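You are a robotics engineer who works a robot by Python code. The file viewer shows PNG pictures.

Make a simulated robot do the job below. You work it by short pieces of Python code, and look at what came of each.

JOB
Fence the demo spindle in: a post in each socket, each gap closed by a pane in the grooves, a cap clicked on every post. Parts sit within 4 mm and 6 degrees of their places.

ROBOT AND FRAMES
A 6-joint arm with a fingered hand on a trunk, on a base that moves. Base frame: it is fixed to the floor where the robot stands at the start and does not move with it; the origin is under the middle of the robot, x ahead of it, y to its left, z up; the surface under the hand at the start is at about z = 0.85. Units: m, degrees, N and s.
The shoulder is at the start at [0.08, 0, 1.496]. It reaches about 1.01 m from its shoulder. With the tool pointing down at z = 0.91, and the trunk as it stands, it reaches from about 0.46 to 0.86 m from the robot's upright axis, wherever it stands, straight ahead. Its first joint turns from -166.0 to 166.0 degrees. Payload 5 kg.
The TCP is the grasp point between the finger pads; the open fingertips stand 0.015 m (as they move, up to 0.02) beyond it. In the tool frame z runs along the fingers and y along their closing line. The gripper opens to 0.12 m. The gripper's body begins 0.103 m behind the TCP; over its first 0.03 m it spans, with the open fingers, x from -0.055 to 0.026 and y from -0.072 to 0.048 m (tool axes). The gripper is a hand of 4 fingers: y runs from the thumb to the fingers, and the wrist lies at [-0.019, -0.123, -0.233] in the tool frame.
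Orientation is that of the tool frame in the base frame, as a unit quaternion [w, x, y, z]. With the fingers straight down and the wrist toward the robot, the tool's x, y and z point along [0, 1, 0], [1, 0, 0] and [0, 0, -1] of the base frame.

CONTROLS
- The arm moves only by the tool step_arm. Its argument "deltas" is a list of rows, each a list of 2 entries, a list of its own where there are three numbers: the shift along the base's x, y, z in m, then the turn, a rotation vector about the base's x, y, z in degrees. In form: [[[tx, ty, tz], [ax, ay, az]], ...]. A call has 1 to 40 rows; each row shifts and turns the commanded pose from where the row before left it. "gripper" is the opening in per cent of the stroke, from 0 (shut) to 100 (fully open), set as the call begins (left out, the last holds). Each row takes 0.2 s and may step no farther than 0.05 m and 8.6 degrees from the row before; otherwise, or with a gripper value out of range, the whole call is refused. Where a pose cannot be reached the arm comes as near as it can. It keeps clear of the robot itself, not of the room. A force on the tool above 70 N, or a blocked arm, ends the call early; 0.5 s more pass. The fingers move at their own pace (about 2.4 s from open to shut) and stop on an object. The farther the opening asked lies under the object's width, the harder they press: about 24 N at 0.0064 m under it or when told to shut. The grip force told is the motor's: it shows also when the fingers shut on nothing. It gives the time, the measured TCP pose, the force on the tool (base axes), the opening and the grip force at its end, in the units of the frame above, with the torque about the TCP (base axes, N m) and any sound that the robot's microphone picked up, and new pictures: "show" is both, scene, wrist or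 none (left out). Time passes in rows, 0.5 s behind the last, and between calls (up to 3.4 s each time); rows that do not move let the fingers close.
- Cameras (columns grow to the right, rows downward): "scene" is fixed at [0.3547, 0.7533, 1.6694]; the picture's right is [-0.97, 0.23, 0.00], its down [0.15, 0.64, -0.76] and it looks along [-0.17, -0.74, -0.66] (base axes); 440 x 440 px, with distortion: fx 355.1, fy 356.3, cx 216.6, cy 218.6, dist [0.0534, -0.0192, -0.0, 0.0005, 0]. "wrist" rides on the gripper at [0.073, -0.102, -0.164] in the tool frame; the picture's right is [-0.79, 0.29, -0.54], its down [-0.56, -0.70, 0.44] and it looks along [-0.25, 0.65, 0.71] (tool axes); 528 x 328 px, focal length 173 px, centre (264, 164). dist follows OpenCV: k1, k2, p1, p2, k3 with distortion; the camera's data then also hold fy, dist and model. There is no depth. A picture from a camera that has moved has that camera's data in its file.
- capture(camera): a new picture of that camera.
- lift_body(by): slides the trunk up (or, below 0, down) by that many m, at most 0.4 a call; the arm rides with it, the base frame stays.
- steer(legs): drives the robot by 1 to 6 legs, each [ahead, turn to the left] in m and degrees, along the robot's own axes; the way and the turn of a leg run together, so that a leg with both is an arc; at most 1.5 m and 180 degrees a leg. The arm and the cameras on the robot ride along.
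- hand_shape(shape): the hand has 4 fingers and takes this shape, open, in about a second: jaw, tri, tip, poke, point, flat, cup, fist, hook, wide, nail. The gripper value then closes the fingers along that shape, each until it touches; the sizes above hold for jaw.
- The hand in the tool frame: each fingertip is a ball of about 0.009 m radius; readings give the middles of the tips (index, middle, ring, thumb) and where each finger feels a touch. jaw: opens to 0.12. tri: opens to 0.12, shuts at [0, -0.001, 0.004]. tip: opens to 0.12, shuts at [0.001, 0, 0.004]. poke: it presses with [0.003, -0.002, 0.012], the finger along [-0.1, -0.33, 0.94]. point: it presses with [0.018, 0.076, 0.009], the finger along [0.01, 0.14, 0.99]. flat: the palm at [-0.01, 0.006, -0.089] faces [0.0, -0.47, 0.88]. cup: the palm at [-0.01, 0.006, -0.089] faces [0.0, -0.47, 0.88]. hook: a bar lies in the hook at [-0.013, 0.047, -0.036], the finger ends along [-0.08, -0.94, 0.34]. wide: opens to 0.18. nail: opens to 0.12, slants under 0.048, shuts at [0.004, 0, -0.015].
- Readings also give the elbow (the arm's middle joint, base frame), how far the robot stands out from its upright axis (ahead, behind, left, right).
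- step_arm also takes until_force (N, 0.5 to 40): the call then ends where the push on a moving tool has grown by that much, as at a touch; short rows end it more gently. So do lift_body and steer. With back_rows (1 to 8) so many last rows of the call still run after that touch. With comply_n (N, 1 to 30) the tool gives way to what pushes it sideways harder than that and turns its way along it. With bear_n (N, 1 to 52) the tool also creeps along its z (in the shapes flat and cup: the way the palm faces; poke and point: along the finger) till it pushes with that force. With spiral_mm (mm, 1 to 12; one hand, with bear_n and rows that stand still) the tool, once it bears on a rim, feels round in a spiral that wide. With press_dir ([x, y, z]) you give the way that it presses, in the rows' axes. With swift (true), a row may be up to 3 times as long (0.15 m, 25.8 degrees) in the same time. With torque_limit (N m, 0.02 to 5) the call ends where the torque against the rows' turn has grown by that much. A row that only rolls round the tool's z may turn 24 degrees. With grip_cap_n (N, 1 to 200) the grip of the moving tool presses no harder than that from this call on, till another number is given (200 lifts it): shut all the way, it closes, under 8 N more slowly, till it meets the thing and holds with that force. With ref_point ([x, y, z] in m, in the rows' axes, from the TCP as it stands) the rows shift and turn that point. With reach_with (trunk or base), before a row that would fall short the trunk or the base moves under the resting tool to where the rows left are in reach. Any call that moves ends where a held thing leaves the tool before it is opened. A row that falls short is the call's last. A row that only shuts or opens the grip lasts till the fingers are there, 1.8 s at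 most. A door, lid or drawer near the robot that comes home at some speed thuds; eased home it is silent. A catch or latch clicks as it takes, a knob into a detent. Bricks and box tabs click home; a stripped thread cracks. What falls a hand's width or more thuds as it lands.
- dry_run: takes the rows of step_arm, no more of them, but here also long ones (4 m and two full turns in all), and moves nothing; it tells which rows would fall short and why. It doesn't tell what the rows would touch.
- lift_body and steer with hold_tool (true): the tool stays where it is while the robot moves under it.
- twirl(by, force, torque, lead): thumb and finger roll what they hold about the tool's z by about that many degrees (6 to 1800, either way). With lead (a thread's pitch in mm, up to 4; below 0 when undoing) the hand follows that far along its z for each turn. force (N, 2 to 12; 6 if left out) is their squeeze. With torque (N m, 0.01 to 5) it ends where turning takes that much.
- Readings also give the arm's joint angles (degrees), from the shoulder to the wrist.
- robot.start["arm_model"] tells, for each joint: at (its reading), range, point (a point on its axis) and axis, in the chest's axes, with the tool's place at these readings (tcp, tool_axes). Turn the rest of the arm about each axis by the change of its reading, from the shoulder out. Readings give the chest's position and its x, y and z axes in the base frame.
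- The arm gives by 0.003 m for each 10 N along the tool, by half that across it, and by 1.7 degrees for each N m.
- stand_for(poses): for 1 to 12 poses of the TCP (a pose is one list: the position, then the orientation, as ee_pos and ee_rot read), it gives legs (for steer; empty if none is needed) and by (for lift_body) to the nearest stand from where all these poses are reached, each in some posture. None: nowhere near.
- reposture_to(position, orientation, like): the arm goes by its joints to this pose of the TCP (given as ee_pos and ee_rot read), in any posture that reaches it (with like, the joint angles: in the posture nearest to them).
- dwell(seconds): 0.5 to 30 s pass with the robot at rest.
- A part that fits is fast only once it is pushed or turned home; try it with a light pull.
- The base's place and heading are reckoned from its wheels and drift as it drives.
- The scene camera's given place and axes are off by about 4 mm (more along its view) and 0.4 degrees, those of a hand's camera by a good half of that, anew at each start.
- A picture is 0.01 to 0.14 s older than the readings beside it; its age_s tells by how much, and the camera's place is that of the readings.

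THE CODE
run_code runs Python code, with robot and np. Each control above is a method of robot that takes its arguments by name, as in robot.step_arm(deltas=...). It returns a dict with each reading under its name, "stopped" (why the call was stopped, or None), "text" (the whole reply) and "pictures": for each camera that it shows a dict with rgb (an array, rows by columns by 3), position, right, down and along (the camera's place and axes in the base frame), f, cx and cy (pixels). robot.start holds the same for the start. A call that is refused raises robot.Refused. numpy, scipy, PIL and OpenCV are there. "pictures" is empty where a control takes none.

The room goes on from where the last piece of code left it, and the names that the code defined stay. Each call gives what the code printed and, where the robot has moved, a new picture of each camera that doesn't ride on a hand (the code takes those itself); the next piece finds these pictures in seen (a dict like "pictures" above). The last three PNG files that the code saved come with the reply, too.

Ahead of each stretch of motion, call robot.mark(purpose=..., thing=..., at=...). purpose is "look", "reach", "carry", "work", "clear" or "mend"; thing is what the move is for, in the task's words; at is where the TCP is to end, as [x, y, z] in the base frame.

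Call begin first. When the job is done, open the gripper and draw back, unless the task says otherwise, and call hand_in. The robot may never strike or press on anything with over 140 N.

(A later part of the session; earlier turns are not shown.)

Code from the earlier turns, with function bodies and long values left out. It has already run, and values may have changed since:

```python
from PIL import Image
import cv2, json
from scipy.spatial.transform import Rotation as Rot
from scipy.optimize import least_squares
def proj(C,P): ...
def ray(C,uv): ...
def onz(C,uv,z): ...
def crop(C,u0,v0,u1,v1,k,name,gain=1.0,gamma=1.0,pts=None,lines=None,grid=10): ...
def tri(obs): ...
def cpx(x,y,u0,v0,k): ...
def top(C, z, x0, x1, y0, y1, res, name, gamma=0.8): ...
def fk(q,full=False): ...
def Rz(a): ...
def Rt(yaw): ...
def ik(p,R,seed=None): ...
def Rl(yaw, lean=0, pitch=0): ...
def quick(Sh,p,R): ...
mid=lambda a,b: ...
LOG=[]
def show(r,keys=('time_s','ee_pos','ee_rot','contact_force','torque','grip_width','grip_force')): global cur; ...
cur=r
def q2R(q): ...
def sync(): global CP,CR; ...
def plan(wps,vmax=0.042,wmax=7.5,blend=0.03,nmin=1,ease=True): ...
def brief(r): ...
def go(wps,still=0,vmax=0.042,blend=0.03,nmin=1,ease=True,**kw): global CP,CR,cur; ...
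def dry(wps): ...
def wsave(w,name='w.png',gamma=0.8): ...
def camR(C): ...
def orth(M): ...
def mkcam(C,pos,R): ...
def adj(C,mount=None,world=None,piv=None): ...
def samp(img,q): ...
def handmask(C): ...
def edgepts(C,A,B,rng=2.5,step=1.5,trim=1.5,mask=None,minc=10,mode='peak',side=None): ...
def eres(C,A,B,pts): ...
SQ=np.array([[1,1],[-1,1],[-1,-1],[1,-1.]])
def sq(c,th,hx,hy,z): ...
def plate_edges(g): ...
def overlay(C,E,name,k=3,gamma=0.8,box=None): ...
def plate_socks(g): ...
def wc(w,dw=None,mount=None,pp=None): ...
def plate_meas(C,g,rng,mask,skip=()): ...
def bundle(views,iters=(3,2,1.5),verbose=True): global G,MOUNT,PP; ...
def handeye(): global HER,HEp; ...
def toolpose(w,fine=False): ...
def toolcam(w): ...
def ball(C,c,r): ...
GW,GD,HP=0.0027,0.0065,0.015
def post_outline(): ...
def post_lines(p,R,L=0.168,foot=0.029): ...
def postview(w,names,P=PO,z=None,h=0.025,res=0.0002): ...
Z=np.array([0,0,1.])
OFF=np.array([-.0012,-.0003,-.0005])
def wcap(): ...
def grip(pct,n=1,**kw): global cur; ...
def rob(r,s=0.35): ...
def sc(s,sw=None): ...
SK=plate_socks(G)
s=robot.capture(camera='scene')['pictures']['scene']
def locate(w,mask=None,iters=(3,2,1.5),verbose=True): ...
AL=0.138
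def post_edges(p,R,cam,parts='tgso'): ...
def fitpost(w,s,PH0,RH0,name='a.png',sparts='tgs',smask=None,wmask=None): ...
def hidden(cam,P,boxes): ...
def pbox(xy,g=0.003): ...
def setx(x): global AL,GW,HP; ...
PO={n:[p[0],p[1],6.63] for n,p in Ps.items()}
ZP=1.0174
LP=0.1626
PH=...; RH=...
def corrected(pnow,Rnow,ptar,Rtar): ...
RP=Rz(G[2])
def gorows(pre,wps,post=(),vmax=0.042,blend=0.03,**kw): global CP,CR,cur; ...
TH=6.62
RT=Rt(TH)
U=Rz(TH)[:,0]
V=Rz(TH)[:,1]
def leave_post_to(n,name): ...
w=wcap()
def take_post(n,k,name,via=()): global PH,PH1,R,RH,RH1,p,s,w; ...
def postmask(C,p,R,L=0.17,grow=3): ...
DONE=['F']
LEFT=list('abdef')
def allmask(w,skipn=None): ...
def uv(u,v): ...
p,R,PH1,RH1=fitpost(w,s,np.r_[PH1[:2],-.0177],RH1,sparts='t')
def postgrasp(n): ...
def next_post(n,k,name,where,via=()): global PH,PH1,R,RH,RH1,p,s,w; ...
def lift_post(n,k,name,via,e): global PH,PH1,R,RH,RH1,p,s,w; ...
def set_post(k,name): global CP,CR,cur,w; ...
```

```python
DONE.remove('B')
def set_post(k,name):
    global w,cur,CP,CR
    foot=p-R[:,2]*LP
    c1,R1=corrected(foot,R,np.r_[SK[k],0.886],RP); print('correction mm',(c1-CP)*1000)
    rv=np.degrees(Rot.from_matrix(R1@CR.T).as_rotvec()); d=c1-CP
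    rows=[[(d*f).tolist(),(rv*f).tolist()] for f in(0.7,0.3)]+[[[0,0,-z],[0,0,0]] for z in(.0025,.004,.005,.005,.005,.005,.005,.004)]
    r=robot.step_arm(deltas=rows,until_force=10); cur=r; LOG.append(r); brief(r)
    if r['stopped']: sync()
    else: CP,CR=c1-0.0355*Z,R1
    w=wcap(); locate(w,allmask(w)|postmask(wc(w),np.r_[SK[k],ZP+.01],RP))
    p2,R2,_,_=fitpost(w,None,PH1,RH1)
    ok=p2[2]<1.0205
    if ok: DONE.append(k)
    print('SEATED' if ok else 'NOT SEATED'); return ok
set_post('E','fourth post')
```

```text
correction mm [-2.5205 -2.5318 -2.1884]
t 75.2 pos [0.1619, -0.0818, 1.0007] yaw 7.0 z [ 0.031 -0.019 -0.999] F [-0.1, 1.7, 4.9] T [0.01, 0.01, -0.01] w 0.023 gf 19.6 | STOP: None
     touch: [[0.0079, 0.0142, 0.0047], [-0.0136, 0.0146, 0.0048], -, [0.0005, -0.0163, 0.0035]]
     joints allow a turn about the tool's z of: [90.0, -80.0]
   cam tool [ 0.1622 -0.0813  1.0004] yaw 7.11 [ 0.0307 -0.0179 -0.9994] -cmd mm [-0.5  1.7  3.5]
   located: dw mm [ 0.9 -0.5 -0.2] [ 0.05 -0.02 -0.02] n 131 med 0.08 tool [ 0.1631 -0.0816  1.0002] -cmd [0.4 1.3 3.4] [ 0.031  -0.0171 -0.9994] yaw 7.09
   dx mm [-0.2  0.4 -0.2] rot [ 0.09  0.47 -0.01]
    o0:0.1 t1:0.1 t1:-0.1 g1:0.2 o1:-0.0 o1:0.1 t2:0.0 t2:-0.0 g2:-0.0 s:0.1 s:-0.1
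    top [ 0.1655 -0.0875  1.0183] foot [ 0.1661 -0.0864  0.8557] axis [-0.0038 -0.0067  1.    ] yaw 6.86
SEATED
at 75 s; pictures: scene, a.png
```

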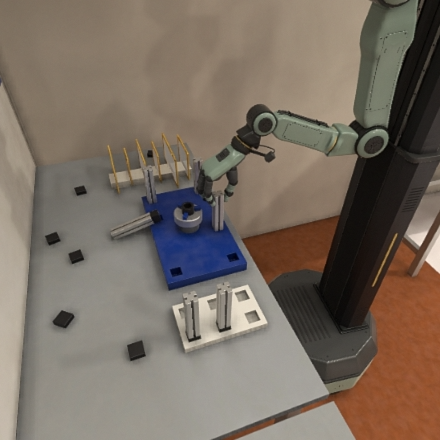

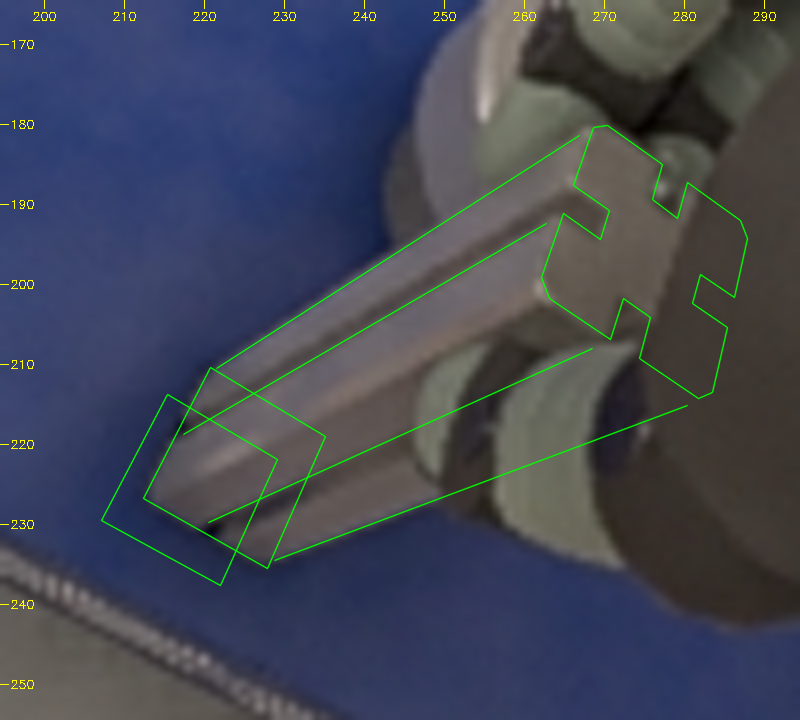

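```python
s=robot.capture(camera='scene')['pictures']['scene']; s['_f']=s['rgb'].astype(np.float32)
def lying(x):  # top-end centre x,y ; heading of foot->top ; slope
    h=Rz(x[2])[:,0]; sl=np.radians(x[3]); az=h*np.cos(sl)-Z*np.sin(sl); ay=Rz(x[2])[:,1]; ax=np.cross(ay,az)
    return np.array([x[0],x[1],0.8495+HP*np.cos(sl)]),np.stack([ax,ay,az],1)
def boxl(p,R):
    Ls=post_lines(p,R,LP,LP-AL)
    for a in SQ: Ls.append(np.array([p+R@np.r_[a*HP,0],p+R@np.r_[a*HP,-LP]]))
    return Ls
C=sc(s)
obs=[((-1,1,0),(98,765)),((-1,-1,-LP),(505,537)),((-1,1,-LP),(528,600)),((1,1,0),(115,806)),((-1,-1,-AL),(450,562)),((1,1,-AL),(487,662))]
def f(x):
    p,R=lying(x); return np.concatenate([proj(C,p+R@np.array([a[0]*HP,a[1]*HP,a[2]]))[0]-cpx(*b,100,150,9) for a,b in obs])
r=least_squares(f,[.5,-.14,15,13]); XL=r.x; print(XL,r.fun.round(1)); pL,RL=lying(XL); print(pL,pL-RL[:,2]*LP,RL)
crop(C,100,195,175,250,14,'a.png',gamma=0.8,lines=boxl(pL,RL));
Sh=np.array([-.232,-.101,1.55])
Rg=Rl(XL[2]-90,XL[3]-3); pg=pL-RL[:,2]*0.04-RL[:,0]*(0.008+0.004)
for h in (1.55,1.45,1.40,1.35): print(h,quick(np.r_[Sh[:2],h],pg,Rg),quick(np.r_[Sh[:2],h],pg+.1*Z,Rg))
Rf=Rl(TH-90,-93)
for h in (1.55,1.45,1.40,1.35): print(h,[quick(np.r_[Sh[:2],h],np.r_[SK['D'],z],Rf) for z in(.978,1.03)])
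print(Rg,Rf)
```

```text
[ 0.5069 -0.1465  9.4594  9.6341] [-0.4 -1.   0.1  0.4 -0.1 -1.2  0.9  0.6 -0.6  0.3  0.   0.9]
[ 0.5069 -0.1465  0.8642] [ 0.3487 -0.1729  0.8914] [[-0.1651 -0.1643  0.9725]
 [-0.0275  0.9864  0.162 ]
 [-0.9859  0.     -0.1674]]
1.55 (np.float64(-16.640892557786476), 0, 0) (np.float64(-11.80482760382717), 0, 0)
1.45 (np.float64(-11.80482760382717), 0, 0) (np.float64(38.387508158207865), np.float64(89.76773622861508), np.float64(1.241473791598675))
1.4 (np.float64(20.913228978172064), np.float64(79.33803997868262), np.float64(1.2185048902692184)) (np.float64(46.7765574514243), np.float64(96.4272818480281), np.float64(1.1914537787596258))
1.35 (np.float64(38.387508158207865), np.float64(89.76773622861508), np.float64(1.1414737915986755)) (np.float64(52.11344284722485), np.float64(101.83941023074284), np.float64(1.150880576815831))
1.55 [(np.float64(66.82594972036772), np.float64(92.64451438204928), np.float64(1.141064145781944)), (np.float64(80.80796449082587), np.float64(92.4189402303749), np.float64(1.1418892724799576))]
1.45 [(np.float64(91.59945700177005), np.float64(92.17274821244777), np.float64(1.0433890221833273)), (np.float64(101.82671572187888), np.float64(91.86711785861078), np.float64(1.0447051679837651))]
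1.4 [(np.float64(101.45598649577252), np.float64(91.87962848527837), np.float64(0.9946684215823562)), (np.float64(110.5952707639378), np.float64(91.53404892717899), np.float64(0.9951382431178959))]
1.35 [(np.float64(110.26184942486708), np.float64(91.54813635428937), np.float64(0.9451401618602304)), (np.float64(118.50393207165762), np.float64(91.16030182395271), np.float64(0.944554993957184))]
[[ 0.9798  0.1643 -0.114 ]
 [ 0.1632 -0.9864 -0.019 ]
 [-0.1155  0.     -0.9933]] [[-0.052   0.1153  0.992 ]
 [-0.006  -0.9933  0.1151]
 [ 0.9986  0.      0.0523]]
at 75 s; pictures: a.png
```

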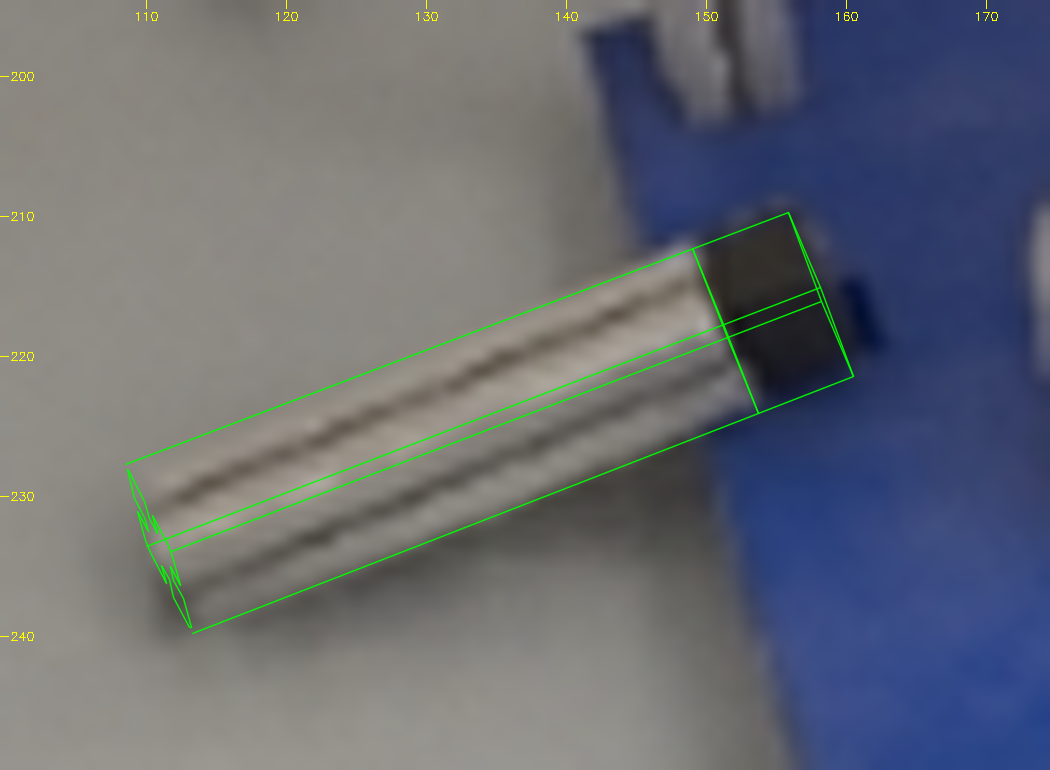

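```python
def release(pct=40,thing='the set post',rise=0.04,R=None):
    robot.mark(purpose='clear',thing=thing,at=(CP+rise*Z).tolist())
    r=grip(pct)
    if 'touch' in r['text'] or np.linalg.norm(r['contact_force'])>2.5: print('STILL TOUCHING'); return False
    return True
if release():
    go([(CP+0.045*Z,RT)],vmax=0.02)
    Rg=Rl(-84,9)
    wps=[(np.r_[CP[:2],1.08]+0.03*U,RT),(np.array([0.455,-0.15,1.13]),Rg)]
    dry(wps)
```

```text
t 77.5 pos [0.1621, -0.0817, 1.0008] yaw 7.0 z [ 0.028 -0.02  -0.999] F [0.5, 0.1, 0.9] T [0.03, -0.03, 0.01] w 0.0453 gf 0.1 | STOP: None
     mean force: [-0.13, 0.09, 0.24]
     joints allow a turn about the tool's z of: [90.0, -80.0]
     tips [[0.0073, 0.0333, 0.0051], [-0.0144, 0.034, 0.0046], [-0.0355, 0.0332, 0.0011], [0.0, -0.0338, 0.0038]]
t 78.8 pos [0.1594, -0.0821, 1.0413] yaw 6.3 z [-0.001 -0.004 -1.   ] F [-0.7, 0.3, -0.1] T [-0.01, -0.01, -0.02] w 0.0455 gf 0.0 | STOP: None
     joints allow a turn about the tool's z of: [80.0, -70.0]
     err mm [-3.3  0.9 -0.5] J [3.5, -11.6, 0.0, 130.6, 5.4, -82.5, -8.3]
every row is in reach
fingertips at the last pose, as now bent (base frame): [[0.462, -0.182, 1.124], [0.441, -0.185, 1.127], [0.42, -0.186, 1.135], [0.448, -0.116, 1.126]]
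at 79 s; pictures: scene
```

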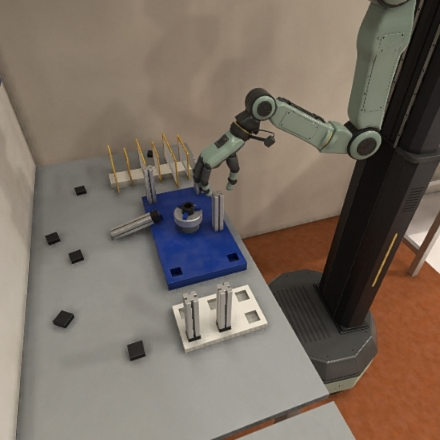

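```python
def body(by,**kw):
    global cur,CP
    r=robot.lift_body(by=by,**kw); cur=r; LOG.append(r); brief(r)
    if r['stopped']: sync()
    elif not kw.get('hold_tool'): CP=CP+by*Z
    print('     err mm',((np.array(r['ee_pos'])-CP)*1000).round(1),'J',r['joint angles'],'chest',r['chest position'] if 'chest position' in r else '')
    return r
robot.mark(purpose='mend',thing='the fallen post',at=[0.455,-0.15,0.885])
go(wps,gripper=46)
wa=wcap(); wsave(wa,'a.png')
body(-0.19)
w=wcap(); wsave(w,'b.png')
```

```text
t 82.4 pos [0.452, -0.1501, 1.1297] yaw -83.9 z [-0.159 -0.02  -0.987] F [0.3, 0.2, 0.5] T [0.02, 0.01, -0.02] w 0.0526 gf 0.0 | STOP: None
     joints allow a turn about the tool's z of: [10.0, -150.0]
     err mm [-3.  -0.1 -0.3] J [-5.6, 53.7, 0.0, 46.6, -38.8, -105.5, 78.1]
   cam tool [ 0.4529 -0.15    1.1292] yaw -83.79 [-0.1583 -0.0203 -0.9872] -cmd mm [-2.1  0.  -0.8]
t 85.2 pos [0.4523, -0.1501, 0.9408] yaw -83.9 z [-0.157 -0.022 -0.987] F [0.0, -0.1, 0.3] T [-0.02, 0.02, 0.0] w 0.0526 gf 0.0 | STOP: None
     err mm [-2.7 -0.1  0.8] J [-5.6, 53.7, 0.0, 46.7, -38.9, -105.6, 78.0] chest [-0.3107, -0.1021, 1.3604]
   cam tool [ 0.4537 -0.1493  0.9404] yaw -83.89 [-0.1564 -0.0213 -0.9875] -cmd mm [-1.3  0.7  0.4]
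at 85 s; pictures: scene, a.png, b.png
```

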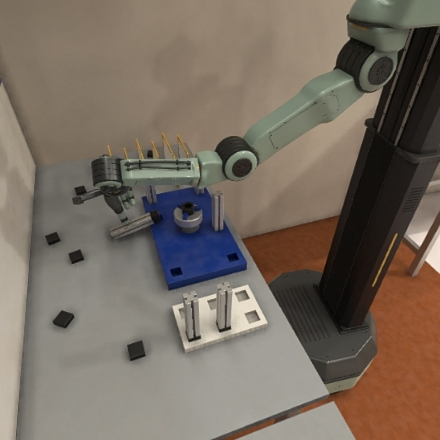

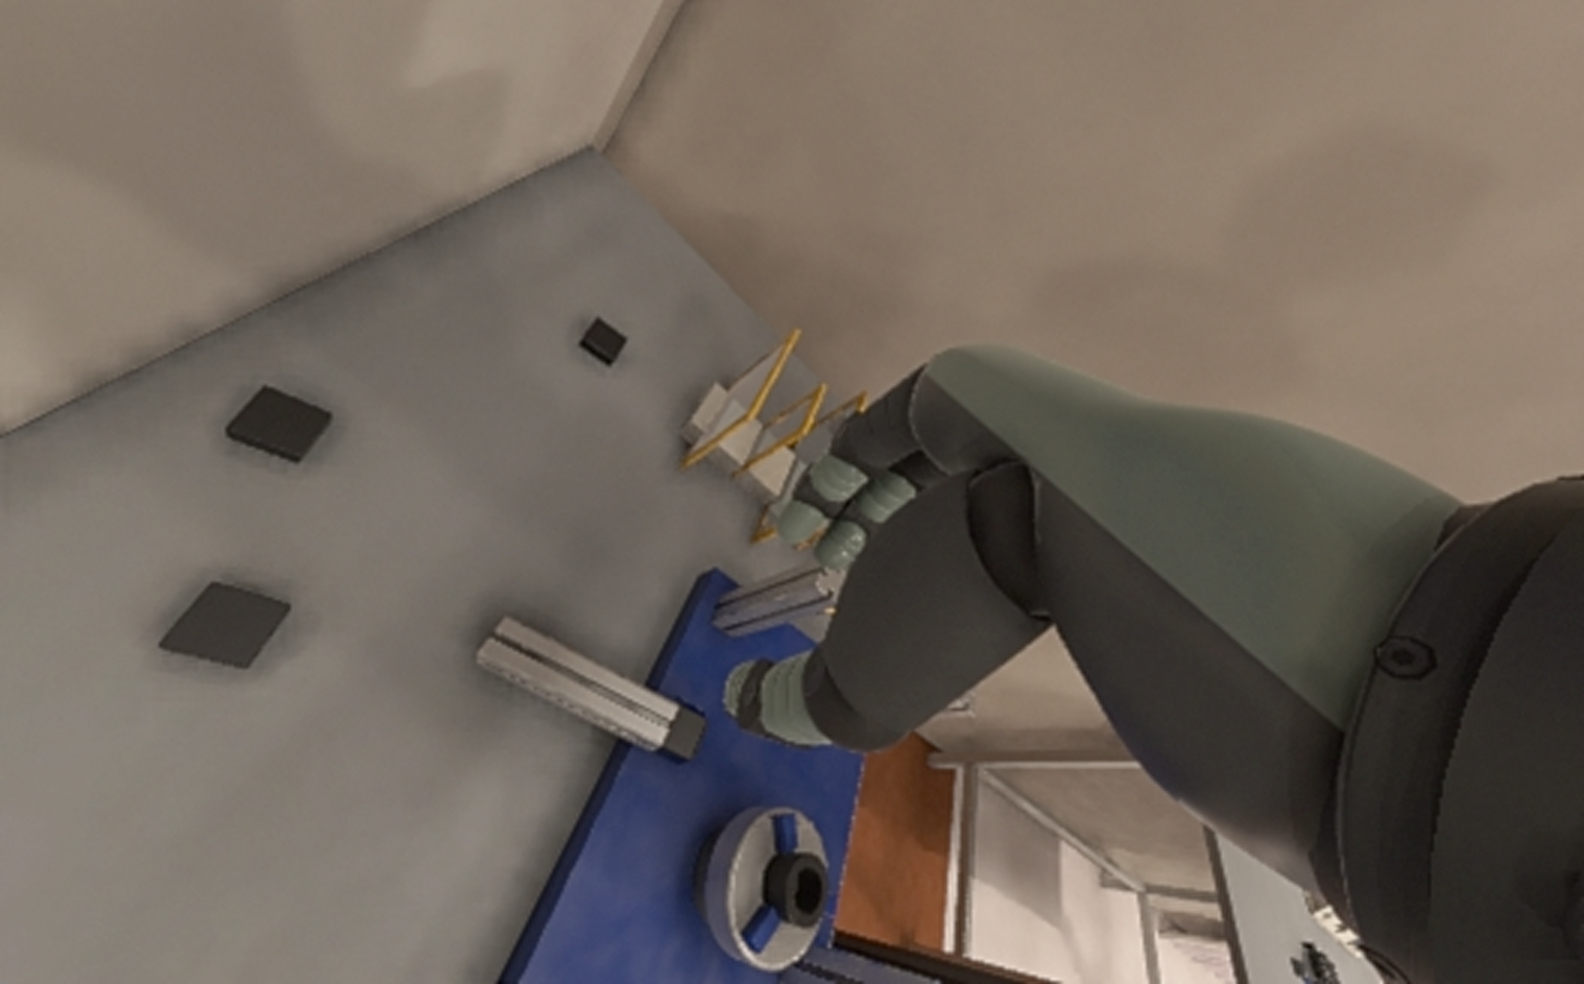

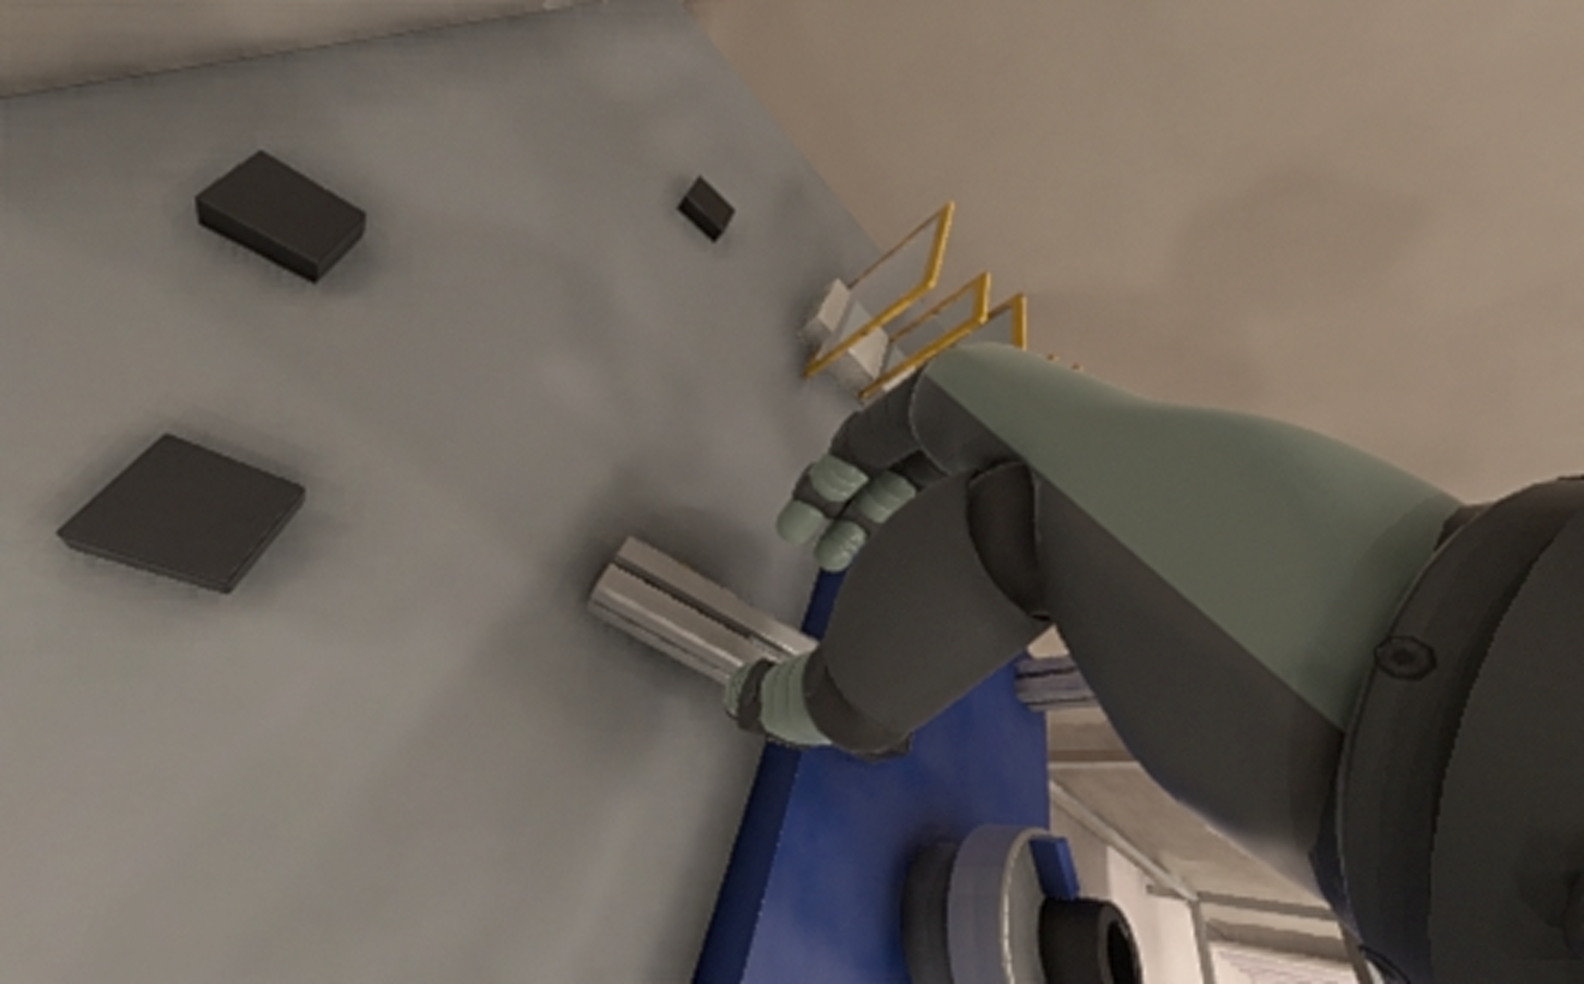

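```python
def fitpost_w(views,p0,R0,rngs=(4,3,2,1.3),prior=(.01,.01,.01,.1,.1,.1)):
    x=np.zeros(6)
    pose=lambda x:(p0+x[:3],Rot.from_rotvec(x[3:]).as_matrix()@R0)
    for rng in rngs:
        p,R=pose(x); M=[]
        for C,m,parts,wt in views:
            c=R.T@(C['position']-p)
            for A,B,n in post_edges(p,R,C['position'],parts):
                if n[0]=='o' and (Rz(90*int(n[1])).T@c)[0]<HP+.02: continue
                pts=edgepts(C,p+R@A,p+R@B,rng=rng if n[0]!='g' else min(rng,1.5),mask=m,trim=1.0,step=1.0 if n[0] in'to' else 2.5,minc=5,mode='peak' if n[0] in 'tsb' else 'near')
                if len(pts)>=2: M.append((C,A,B,pts,wt,n))
        def f(x,split=False):
            p,R=pose(x); rs=[eres(C,p+R@A,p+R@B,pts) for C,A,B,pts,wt,n in M]
            if split: return rs
            return np.r_[np.concatenate([rob(r)*m[4]*np.sqrt(3/max(3,len(r))) for r,m in zip(rs,M)]),x/np.array(prior)]
        x=least_squares(f,x,x_scale=[1e-3]*3+[1e-2]*3).x
    print('   ',' '.join('%s%s:%.1f'%('S' if 'dist' in m[0] else '',m[5],np.median(rr)) for m,rr in zip(M,f(x,True))))
    return pose(x)
def showpost(Cs,p,R,name='a.png',H=700):
    ims=[]
    for C in Cs:
        q=proj(C,np.vstack(boxl(p,R))); u0,v0=(q.min(0)-12).astype(int); u1,v1=(q.max(0)+12).astype(int)
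        im=crop(C,max(u0,0),max(v0,0),u1,v1,max(3,int(min(560/(u1-u0),H/(v1-v0)))),None,gamma=0.8,lines=boxl(p,R))
        ims.append(np.pad(im[:H],((0,H-len(im[:H])),(0,4),(0,0))))
    Image.fromarray(np.hstack(ims)).save(name)
obsW=[(wa,(-1,-1,0),(507,617)),(wa,(-1,1,0),(481,652)),(wa,(-1,-1,-LP),(706,717)),(wa,(-1,1,-LP),(688,757)),(w,(-1,-1,0),(632,536)),(w,(-1,1,0),(594,592))]
def f(x):
    p,R=lying(x); P=lambda a:p+R@np.array([a[0]*HP,a[1]*HP,a[2]])
    return np.r_[np.concatenate([proj(sc(s),P(a))[0]-cpx(*b,100,150,9) for a,b in obs]),np.concatenate([proj(wc(v),P(a))[0]-cpx(*b,0,0,3) for v,a,b in obsW])]
r=least_squares(f,XL); XL=r.x; print(XL,r.fun.round(1)); pL,RL=lying(XL)
hm2=np.zeros((328,528),np.uint8); cv2.fillPoly(hm2,[np.array([(256,172),(275,140),(310,112),(528,150),(528,328),(440,328),(350,212),(305,256),(250,248),(238,232),(244,215),(272,212),(276,193)])],1)
pL,RL=fitpost_w([(wc(wa),hm2,'tgsob',1),(wc(w),hm2,'tgsob',1),(sc(s),None,'ts',.7)],pL,RL,rngs=(2.5,2,1.3))
print(pL,RL,'heading',np.degrees(np.arctan2(RL[1,2],RL[0,2])),'slope',np.degrees(np.arcsin(-RL[2,2])))
showpost([wc(wa),wc(w),sc(s)],pL,RL)
```

```text
[ 0.5025 -0.1471  6.7246 12.0813] [ 0.5 -1.2  1.4  0.1  0.8 -1.4  2.3  0.4  0.7 -0.1  1.2  0.7 -0.8 -0.8 -1.9  0.5 -0.3 -0.1  0.3  0.2 -0.8 -0.5  0.4 -1.1]
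    g1:0.8 b1:-0.1 t2:0.3 t2:0.1 g2:-0.6 b2:-0.2 o2:0.3 o2:0.3 s:-0.5 s:-0.2 g1:0.2 o1:0.0 g2:0.0 o2:-0.2 o2:-0.2 s:0.1 s:-0.1 Ss:-0.1 Ss:0.1
[ 0.5018 -0.1491  0.8625] [[-0.2542 -0.0847  0.9634]
 [-0.0273  0.9964  0.0804]
 [-0.9668 -0.0058 -0.2556]] heading 4.772176800627536 slope 14.810973594368017
at 85 s; pictures: a.png
```

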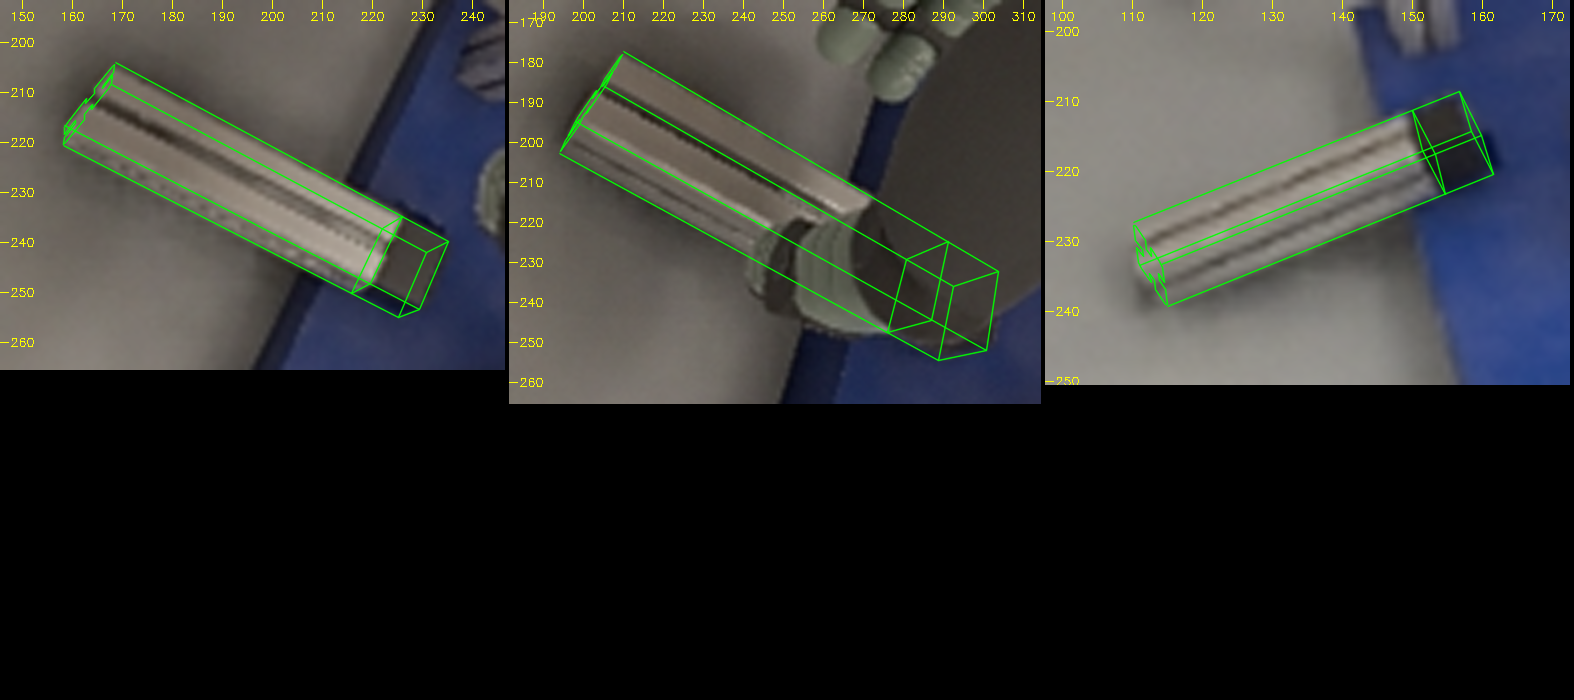

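```python
Rg=Rl(4.8-90,11.5); ax=pL-RL[:,2]*0.048
pg=ax-Rg@np.array([0,0.0015,0.014]); print(pg)
pt,_=toolpose(w); off=np.array([-.0015,.0003,0])
print(quick(np.array([-.232,-.101,1.36]),pg,Rg))
wps=[(pg+Rg@[0,0,-0.03]-off,Rg),(pg-off,Rg)]; dry(wps)
```

```text
[ 0.4582 -0.1512  0.8885]
(array([4.675 , 4.6732, 4.6735]), np.float64(87.06230431558835), np.float64(1.2152471981656034))
every row is in reach
fingertips at the last pose, as now bent (base frame): [[0.467, -0.187, 0.882], [0.446, -0.189, 0.887], [0.425, -0.191, 0.895], [0.453, -0.113, 0.885]]
at 85 s; pictures: scene
```

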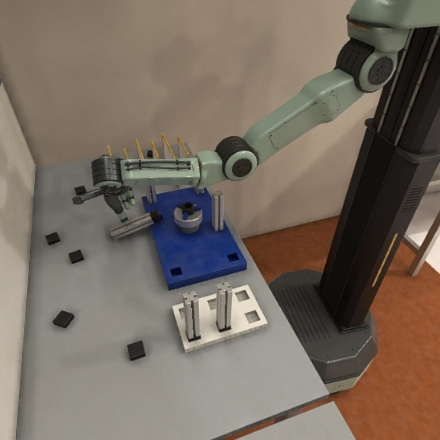

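```python
o_=off; off=-11.936
go([(pg-o_+0.048*Z,Rg)],vmax=0.004,ease=False)
body(-0.048,until_force=6)
w=wcap(); pt,Rt_=toolpose(w)
pL2,RL2=fitpost_w([(wc(w),hm2,'gso',1)],pL,RL,rngs=(2,1.3),prior=(.002,.002,.001,.01,.01,.01))
print('axis in tool',Rt_.T@(pL2-RL2[:,2]*.048-pt),Rt_.T@RL2[:,2])
crop(wc(w),190,140,330,260,8,'a.png',gamma=0.8,lines=boxl(pL2,RL2));
```

```text
t 86.1 pos [0.4582, -0.1509, 0.9366] yaw -85.1 z [-0.2   -0.017 -0.98 ] F [-0.4, -0.8, 0.1] T [-0.03, 0.0, 0.01] w 0.0526 gf 0.1 | STOP: None
     joints allow a turn about the tool's z of: [0.0, -150.0]
     err mm [-1.5  0.6  0.1] J [-5.3, 58.5, 0.0, 36.1, -37.9, -103.5, 81.0]
t 89.6 pos [0.4576, -0.151, 0.8892] yaw -85.2 z [-0.2   -0.016 -0.98 ] F [-0.7, -0.2, 0.4] T [0.02, -0.01, 0.02] w 0.0526 gf 0.1 | STOP: None
     err mm [-2.1  0.5  0.7] J [-5.3, 58.7, 0.0, 35.4, -37.9, -103.2, 81.4] chest [-0.3105, -0.1016, 1.313]
   cam tool [ 0.4591 -0.1516  0.8878] yaw -85.13 [-0.1999 -0.0161 -0.9797] -cmd mm [-0.6 -0.  -0.7]
    g1:0.2 o1:0.4 o1:-0.1 g2:-0.1 o2:0.1 o2:-0.7 s:0.1 s:-0.0
axis in tool [-0.0005  0.0014  0.0132] [ 0.9981 -0.0062  0.0618]
at 90 s; pictures: scene, a.png
```

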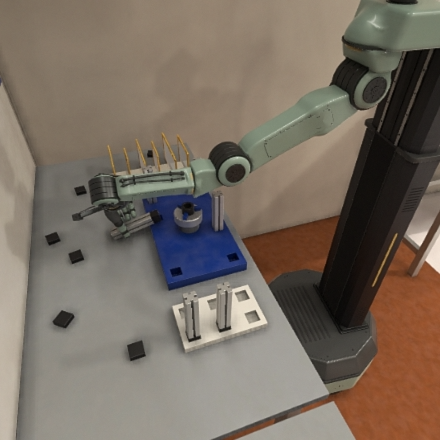

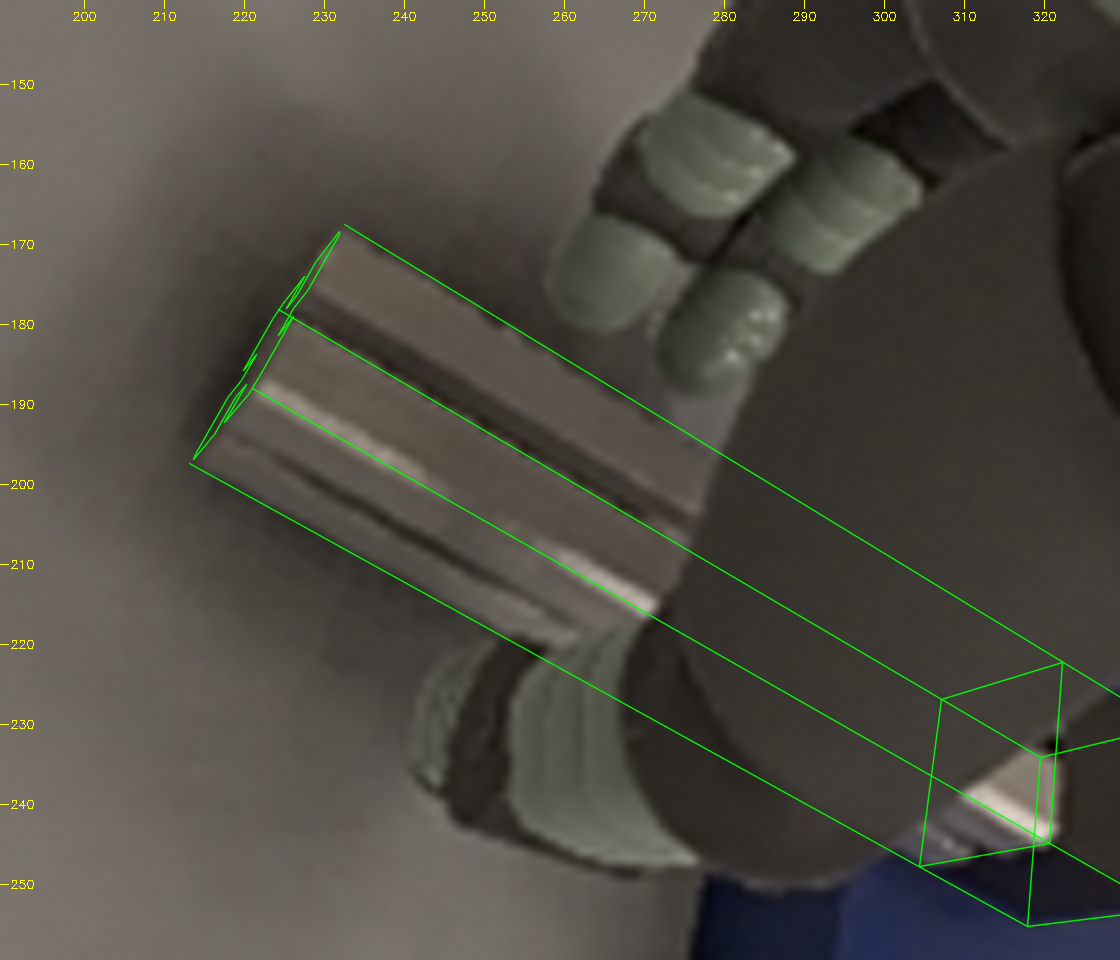

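```python
grip(16)
w=wcap(); crop(wc(w),190,140,360,275,7,'a.png',gamma=0.8,lines=boxl(pL2,RL2));
```

```text
t 91.3 pos [0.4576, -0.151, 0.8881] yaw -85.2 z [-0.199 -0.016 -0.98 ] F [0.3, 0.5, -0.2] T [0.01, 0.02, -0.01] w 0.0242 gf 23.0 | STOP: None
     mean force: [0.03, -0.37, 0.05]
     touch: [[0.0094, 0.0155, 0.0054], [-0.0138, 0.0147, 0.0052], [-0.0359, 0.0129, -0.0002], [0.001, -0.0149, 0.0025]]
     joints allow a turn about the tool's z of: [0.0, -150.0]
     tips [[0.0079, 0.0211, 0.0051], [-0.0139, 0.0218, 0.0047], [-0.0358, 0.0193, -0.0002], [0.0004, -0.0222, 0.0031]]
   cam tool [ 0.4576 -0.1516  0.8888] yaw -85.06 [-0.1994 -0.0169 -0.9798] -cmd mm [-2.1 -0.1  0.3]
at 91 s; pictures: scene, a.png
```

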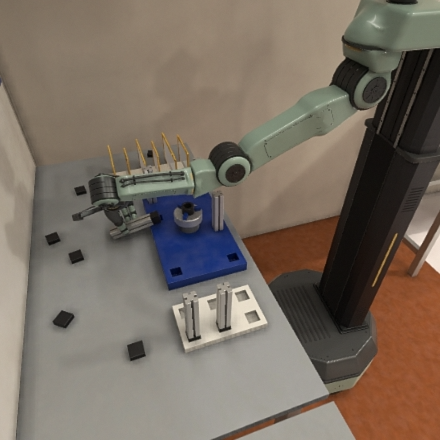

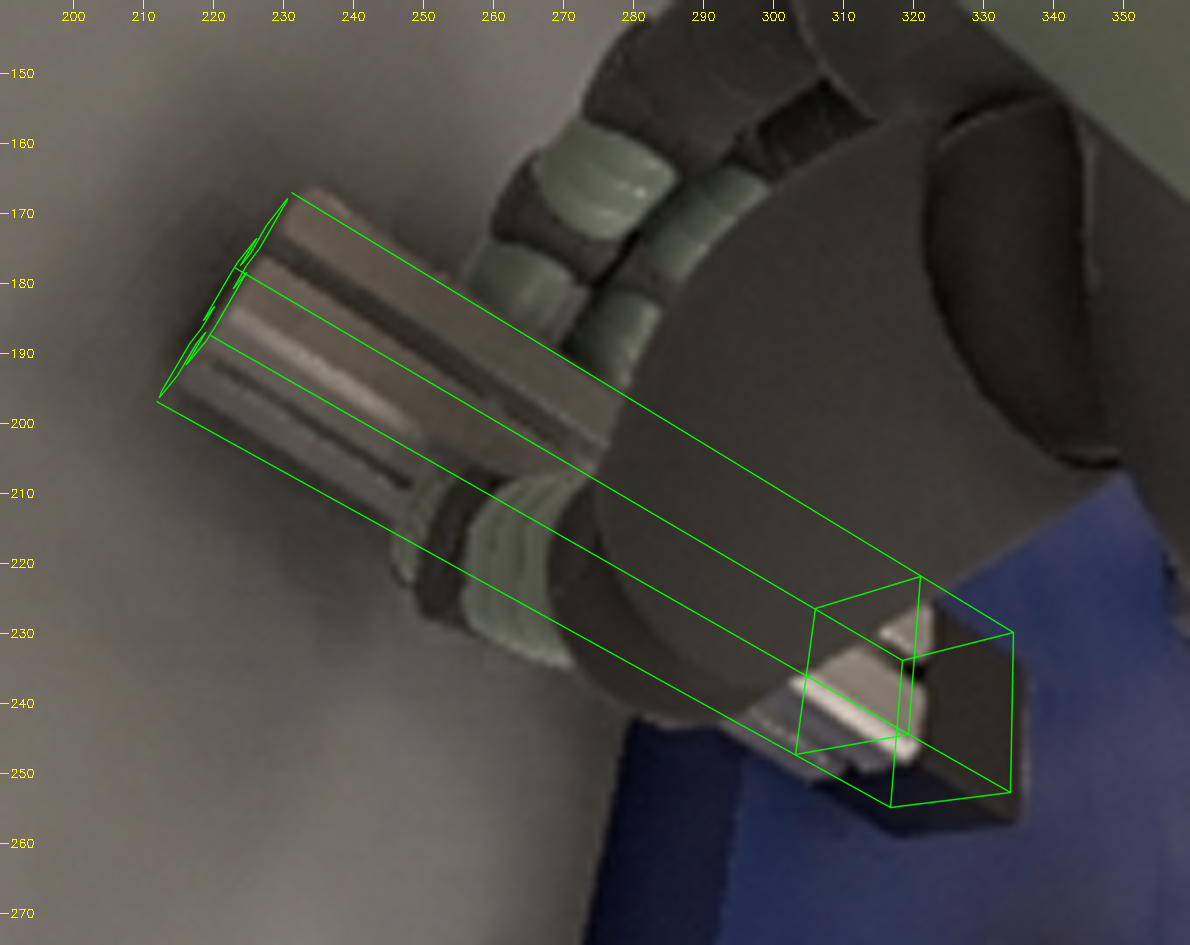

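```python
robot.mark(purpose='mend',thing='the fallen post to the near left socket',at=[0.138,0.053,0.97])
pt,Rt_=toolpose(w); Q=Rz(-3.2); c_=pL2-RL2[:,2]*.048
PH=Rt_.T@(c_+Q@(pL2-c_)-pt); RH=Rt_.T@Q@RL2
body(0.237)
w=wcap(); print(cur['fingertips']); s2=robot.capture(camera='scene')['pictures']['scene']; s2['_f']=s2['rgb'].astype(np.float32)
pt,Rt_=toolpose(w)
hm3=np.zeros((328,528),np.uint8); cv2.fillPoly(hm3,[np.array([(253,178),(275,140),(310,112),(528,150),(528,328),(440,328),(350,212),(322,228),(292,246),(270,240),(243,222),(246,205),(272,203),(277,196)])],1)
p,R=fitpost_w([(wc(w),hm3,'tgsob',1)],pt+Rt_@PH,Rt_@RH,rngs=(3,2,1.3),prior=(.002,.002,.001,.03,.03,.05))
PH1,RH1=Rt_.T@(p-pt),Rt_.T@R; print(PH,PH1,RH1)
showpost([wc(w),sc(s2)],p,R,H=520)
```

```text
t 94.6 pos [0.4577, -0.1514, 1.1249] yaw -85.2 z [-0.199 -0.016 -0.98 ] F [0.1, 0.0, -1.6] T [0.02, -0.07, 0.01] w 0.0245 gf 20.2 | STOP: None
     touch: [[0.0066, 0.015, 0.0053], [-0.0133, 0.0141, 0.0047], [-0.0347, 0.013, 0.0005], [-0.0008, -0.0155, 0.0032]]
     err mm [-2.   0.1 -0.6] J [-5.3, 58.5, 0.0, 36.0, -37.9, -103.4, 81.3] chest [-0.3113, -0.1013, 1.5498]
   cam tool [ 0.4586 -0.1507  1.1247] yaw -85.15 [-0.1978 -0.017  -0.9801] -cmd mm [-1.1  0.8 -0.8]
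[[0.007, 0.0214, 0.0047], [-0.0154, 0.0211, 0.0049], [-0.0348, 0.02, -0.0007], [0.0, -0.0216, 0.0029]]
    t1:-0.0 t1:0.2 g1:0.0 b1:-0.5 o1:-0.0 o1:-0.5 t2:0.1 t2:0.1 g2:0.0 b2:-0.2 o2:-1.0 o2:0.4 s:0.0 s:-0.1
[0.0491 0.0038 0.0169] [0.048  0.0053 0.0158] [[-0.0486  0.0604  0.997 ]
 [-0.0164 -0.9981  0.0597]
 [ 0.9987 -0.0134  0.0495]]
at 95 s; pictures: scene, a.png
```

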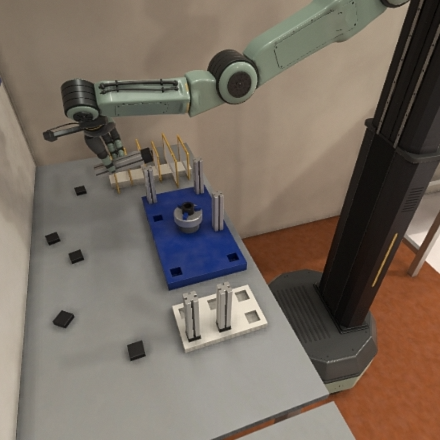

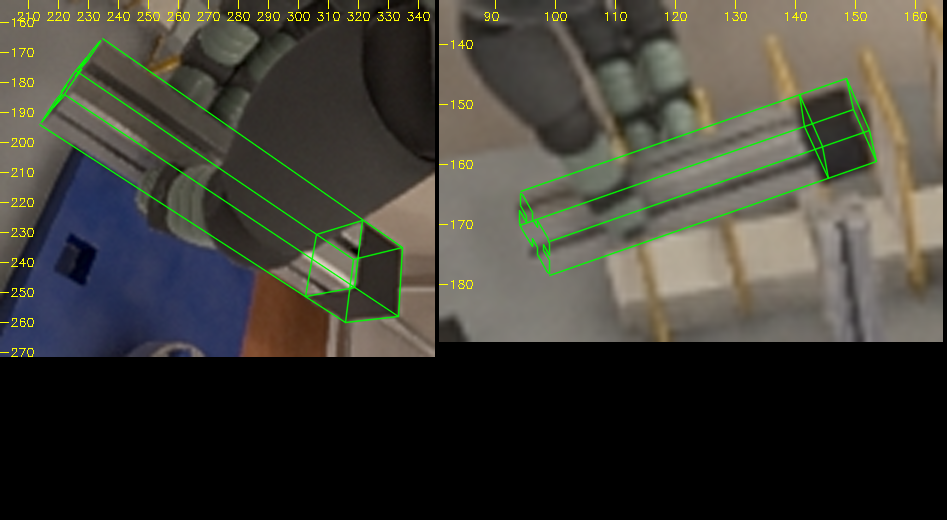

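```python
Rf=RP@RH1.T; topD=np.r_[SK['D'],0.893+LP]; pf=topD-Rf@PH1; print(pf,Rf)
def slerp(Ra,Rb,t): return Rot.from_rotvec(Rot.from_matrix(Rb@Ra.T).as_rotvec()*t).as_matrix()@Ra
wps=[(np.array([0.30,0.0,1.13]),slerp(CR,Rf,.55)),(pf+0.07*Z+0.03*U-OFF,Rf),(pf+0.035*Z-OFF,Rf),(pf-OFF,Rf)]
dry(wps)
rows,_,_=plan(wps); print(len(rows))
def simrows(rows,h=None,verbose=3):
    p,R=CP.copy(),CR.copy(); q=np.array(cur['joint angles']); ch=np.array(cur['chest position']); A=np.array(cur['chest axes']).T; out=[]
    for i,(d,rv) in enumerate(rows):
        p=p+d; R=Rot.from_rotvec(np.radians(rv)).as_matrix()@R
        q,e=ik(A.T@(p-ch),A.T@R,q); pts=fk(q,True)[2]@A.T+ch; out.append((p,R,q,pts))
        if verbose and(i%verbose==0 or i==len(rows)-1): print(i,p.round(3),q.round(0),'e %.2f'%e,'elbow',pts[3].round(2),'wrist',pts[5].round(2))
    return out
o=simrows(rows,verbose=2)
print([ (p+R@(PH1-RH1[:,2]*LP)).round(3).tolist() for p,R,q,pts in o[::2]])
```

```text
[0.1359 0.0538 1.0066] [[-0.0552  0.0989  0.9936]
 [ 0.0544 -0.9933  0.1019]
 [ 0.997   0.0597  0.0495]]
would fall short: row 14, 15, 16, 17, 18 (row 14: joint 6 at its end (1 is at the shoulder); short by 0.007 m and 2.0 degrees; another posture of the arm reaches the last pose; with reach_with the robot looks for a place from which the rows are in reach)
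fingertips at the last pose, as now bent (base frame): [[0.142, 0.035, 1.016], [0.143, 0.034, 0.995], [0.139, 0.033, 0.974], [0.136, 0.077, 1.007]]
18
0 [ 0.453 -0.145  1.126] [  -6.   54.    0.   45.  -38. -105.   80.] e 0.00 elbow [ 0.12 -0.06  1.34] wrist [ 0.46 -0.02  1.36]
2 [ 0.415 -0.109  1.127] [ -10.   38.    0.   76.  -40. -108.   82.] e 0.00 elbow [ 0.05 -0.05  1.25] wrist [0.37 0.01 1.36]
4 [ 0.375 -0.071  1.128] [ -15.   25.    0.   96.  -42. -105.   89.] e 0.00 elbow [-0.03 -0.04  1.2 ] wrist [0.27 0.04 1.34]
6 [ 0.335 -0.033  1.129] [-23.  14.   0. 108. -47. -98. 101.] e 0.00 elbow [-0.11 -0.05  1.16] wrist [0.18 0.08 1.31]
8 [0.294 0.002 1.127] [-32.   4.   0. 113. -55. -90. 118.] e 0.00 elbow [-0.17 -0.06  1.15] wrist [0.1  0.11 1.27]
10 [0.253 0.02  1.112] [-40.  -5.   0. 111. -66. -83. 140.] e 0.00 elbow [-0.23 -0.1   1.14] wrist [0.03 0.12 1.2 ]
12 [0.212 0.038 1.095] [-49. -10.   0. 103. -81. -83. 165.] e 0.00 elbow [-0.25 -0.12  1.14] wrist [-0.03  0.14  1.12]
14 [0.171 0.054 1.077] [-57. -10.   0.  90. -93. -89. 188.] e 0.00 elbow [-0.25 -0.13  1.14] wrist [-0.07  0.15  1.05]
16 [0.137 0.054 1.022] [-63.  -9.   0.  78. -92. -96. 200.] e 0.00 elbow [-0.24 -0.12  1.14] wrist [-0.11  0.15  0.98]
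17 [0.137 0.054 1.007] [-63.  -7.   0.  74. -92. -96. 202.] e 0.00 elbow [-0.24 -0.11  1.14] wrist [-0.11  0.15  0.97]
[[0.339, -0.15, 1.136], [0.302, -0.116, 1.11], [0.27, -0.078, 1.084], [0.244, -0.04, 1.06], [0.224, -0.004, 1.037], [0.208, 0.015, 1.007], [0.194, 0.035, 0.982], [0.181, 0.053, 0.963], [0.151, 0.053, 0.908]]
at 95 s; pictures: scene
```

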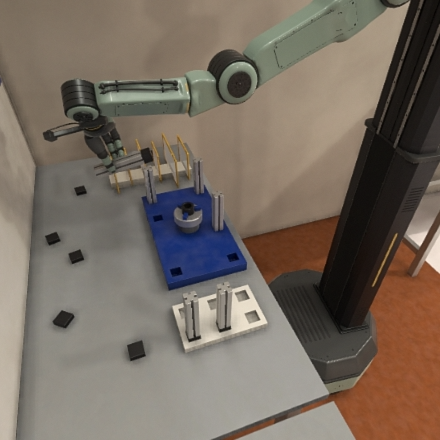

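```python
ch=np.array(cur['chest position']); A=np.array(cur['chest axes']).T
for k in 'DC':
  for h in (1.45,1.35,1.30,1.25,1.20):
    c=np.r_[ch[:2],h]; out=[]
    for dz in (0,-0.04):
        P=np.r_[SK[k],0.893+LP+dz]-Rf@PH1
        q,e=ik(A.T@(P-c),A.T@Rf,np.array([-63,-7,0,90,-92,-96,190.])); pts=fk(q,True)[2]@A.T+c
        print(k,h,dz,q.round(0),'%.2f'%e,'elbow',pts[3].round(2),'wrist',pts[5].round(2))
```

```text
D 1.45 0 [-63. -13.   0.  97. -94. -95. 185.] 0.00 elbow [-0.26 -0.15  1.04] wrist [-0.11  0.15  0.97]
D 1.45 -0.04 [-63. -11.   0.  88. -93. -96. 192.] 0.00 elbow [-0.25 -0.14  1.04] wrist [-0.11  0.15  0.93]
D 1.35 0 [-63. -14.   0. 114. -95. -94. 168.] 0.00 elbow [-0.26 -0.15  0.95] wrist [-0.11  0.15  0.97]
D 1.35 -0.04 [-63. -14.   0. 108. -95. -94. 175.] 0.00 elbow [-0.26 -0.15  0.95] wrist [-0.11  0.15  0.93]
D 1.3 0 [-63. -13.   0. 122. -96. -93. 160.] 0.00 elbow [-0.26 -0.15  0.89] wrist [-0.11  0.15  0.97]
D 1.3 -0.04 [-63. -14.   0. 116. -95. -94. 167.] 0.00 elbow [-0.26 -0.15  0.9 ] wrist [-0.11  0.15  0.93]
D 1.25 0 [-63. -11.   0. 129. -96. -92. 151.] 0.00 elbow [-0.25 -0.13  0.84] wrist [-0.11  0.15  0.97]
D 1.25 -0.04 [-63. -13.   0. 123. -96. -93. 158.] 0.00 elbow [-0.25 -0.15  0.84] wrist [-0.11  0.15  0.93]
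D 1.2 0 [-63.  -7.   0. 135. -96. -91. 141.] 0.00 elbow [-0.24 -0.11  0.79] wrist [-0.11  0.15  0.97]
D 1.2 -0.04 [-63. -10.   0. 130. -96. -92. 149.] 0.00 elbow [-0.25 -0.13  0.79] wrist [-0.11  0.15  0.93]
C 1.45 0 [-42.   5.   0.  79. -96. -74. 187.] 0.00 elbow [-0.18 -0.05  1.05] wrist [0.07 0.17 0.97]
C 1.45 -0.04 [-42.   6.   0.  69. -99. -75. 195.] 0.00 elbow [-0.17 -0.04  1.05] wrist [0.07 0.17 0.93]
C 1.35 0 [-42.   3.   0.  97. -91. -73. 170.] 0.00 elbow [-0.19 -0.06  0.95] wrist [0.07 0.17 0.97]
C 1.35 -0.04 [-42.   3.   0.  90. -93. -73. 177.] 0.00 elbow [-0.19 -0.06  0.95] wrist [0.07 0.17 0.93]
C 1.3 0 [-42.   4.   0. 104. -89. -73. 161.] 0.00 elbow [-0.18 -0.05  0.9 ] wrist [0.07 0.17 0.97]
C 1.3 -0.04 [-42.   3.   0.  99. -91. -73. 168.] 0.00 elbow [-0.18 -0.06  0.9 ] wrist [0.07 0.17 0.93]
C 1.25 0 [-42.   6.   0. 111. -86. -73. 152.] 0.00 elbow [-0.17 -0.04  0.85] wrist [0.07 0.17 0.97]
C 1.25 -0.04 [-42.   5.   0. 106. -88. -73. 159.] 0.00 elbow [-0.18 -0.05  0.85] wrist [0.07 0.17 0.93]
C 1.2 0 [-42.   9.   0. 116. -84. -74. 144.] 0.00 elbow [-0.15 -0.03  0.8 ] wrist [0.07 0.17 0.97]
C 1.2 -0.04 [-42.   7.   0. 112. -86. -73. 150.] 0.00 elbow [-0.17 -0.04  0.8 ] wrist [0.07 0.17 0.93]
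at 95 s; pictures: none, as the robot has not moved
```

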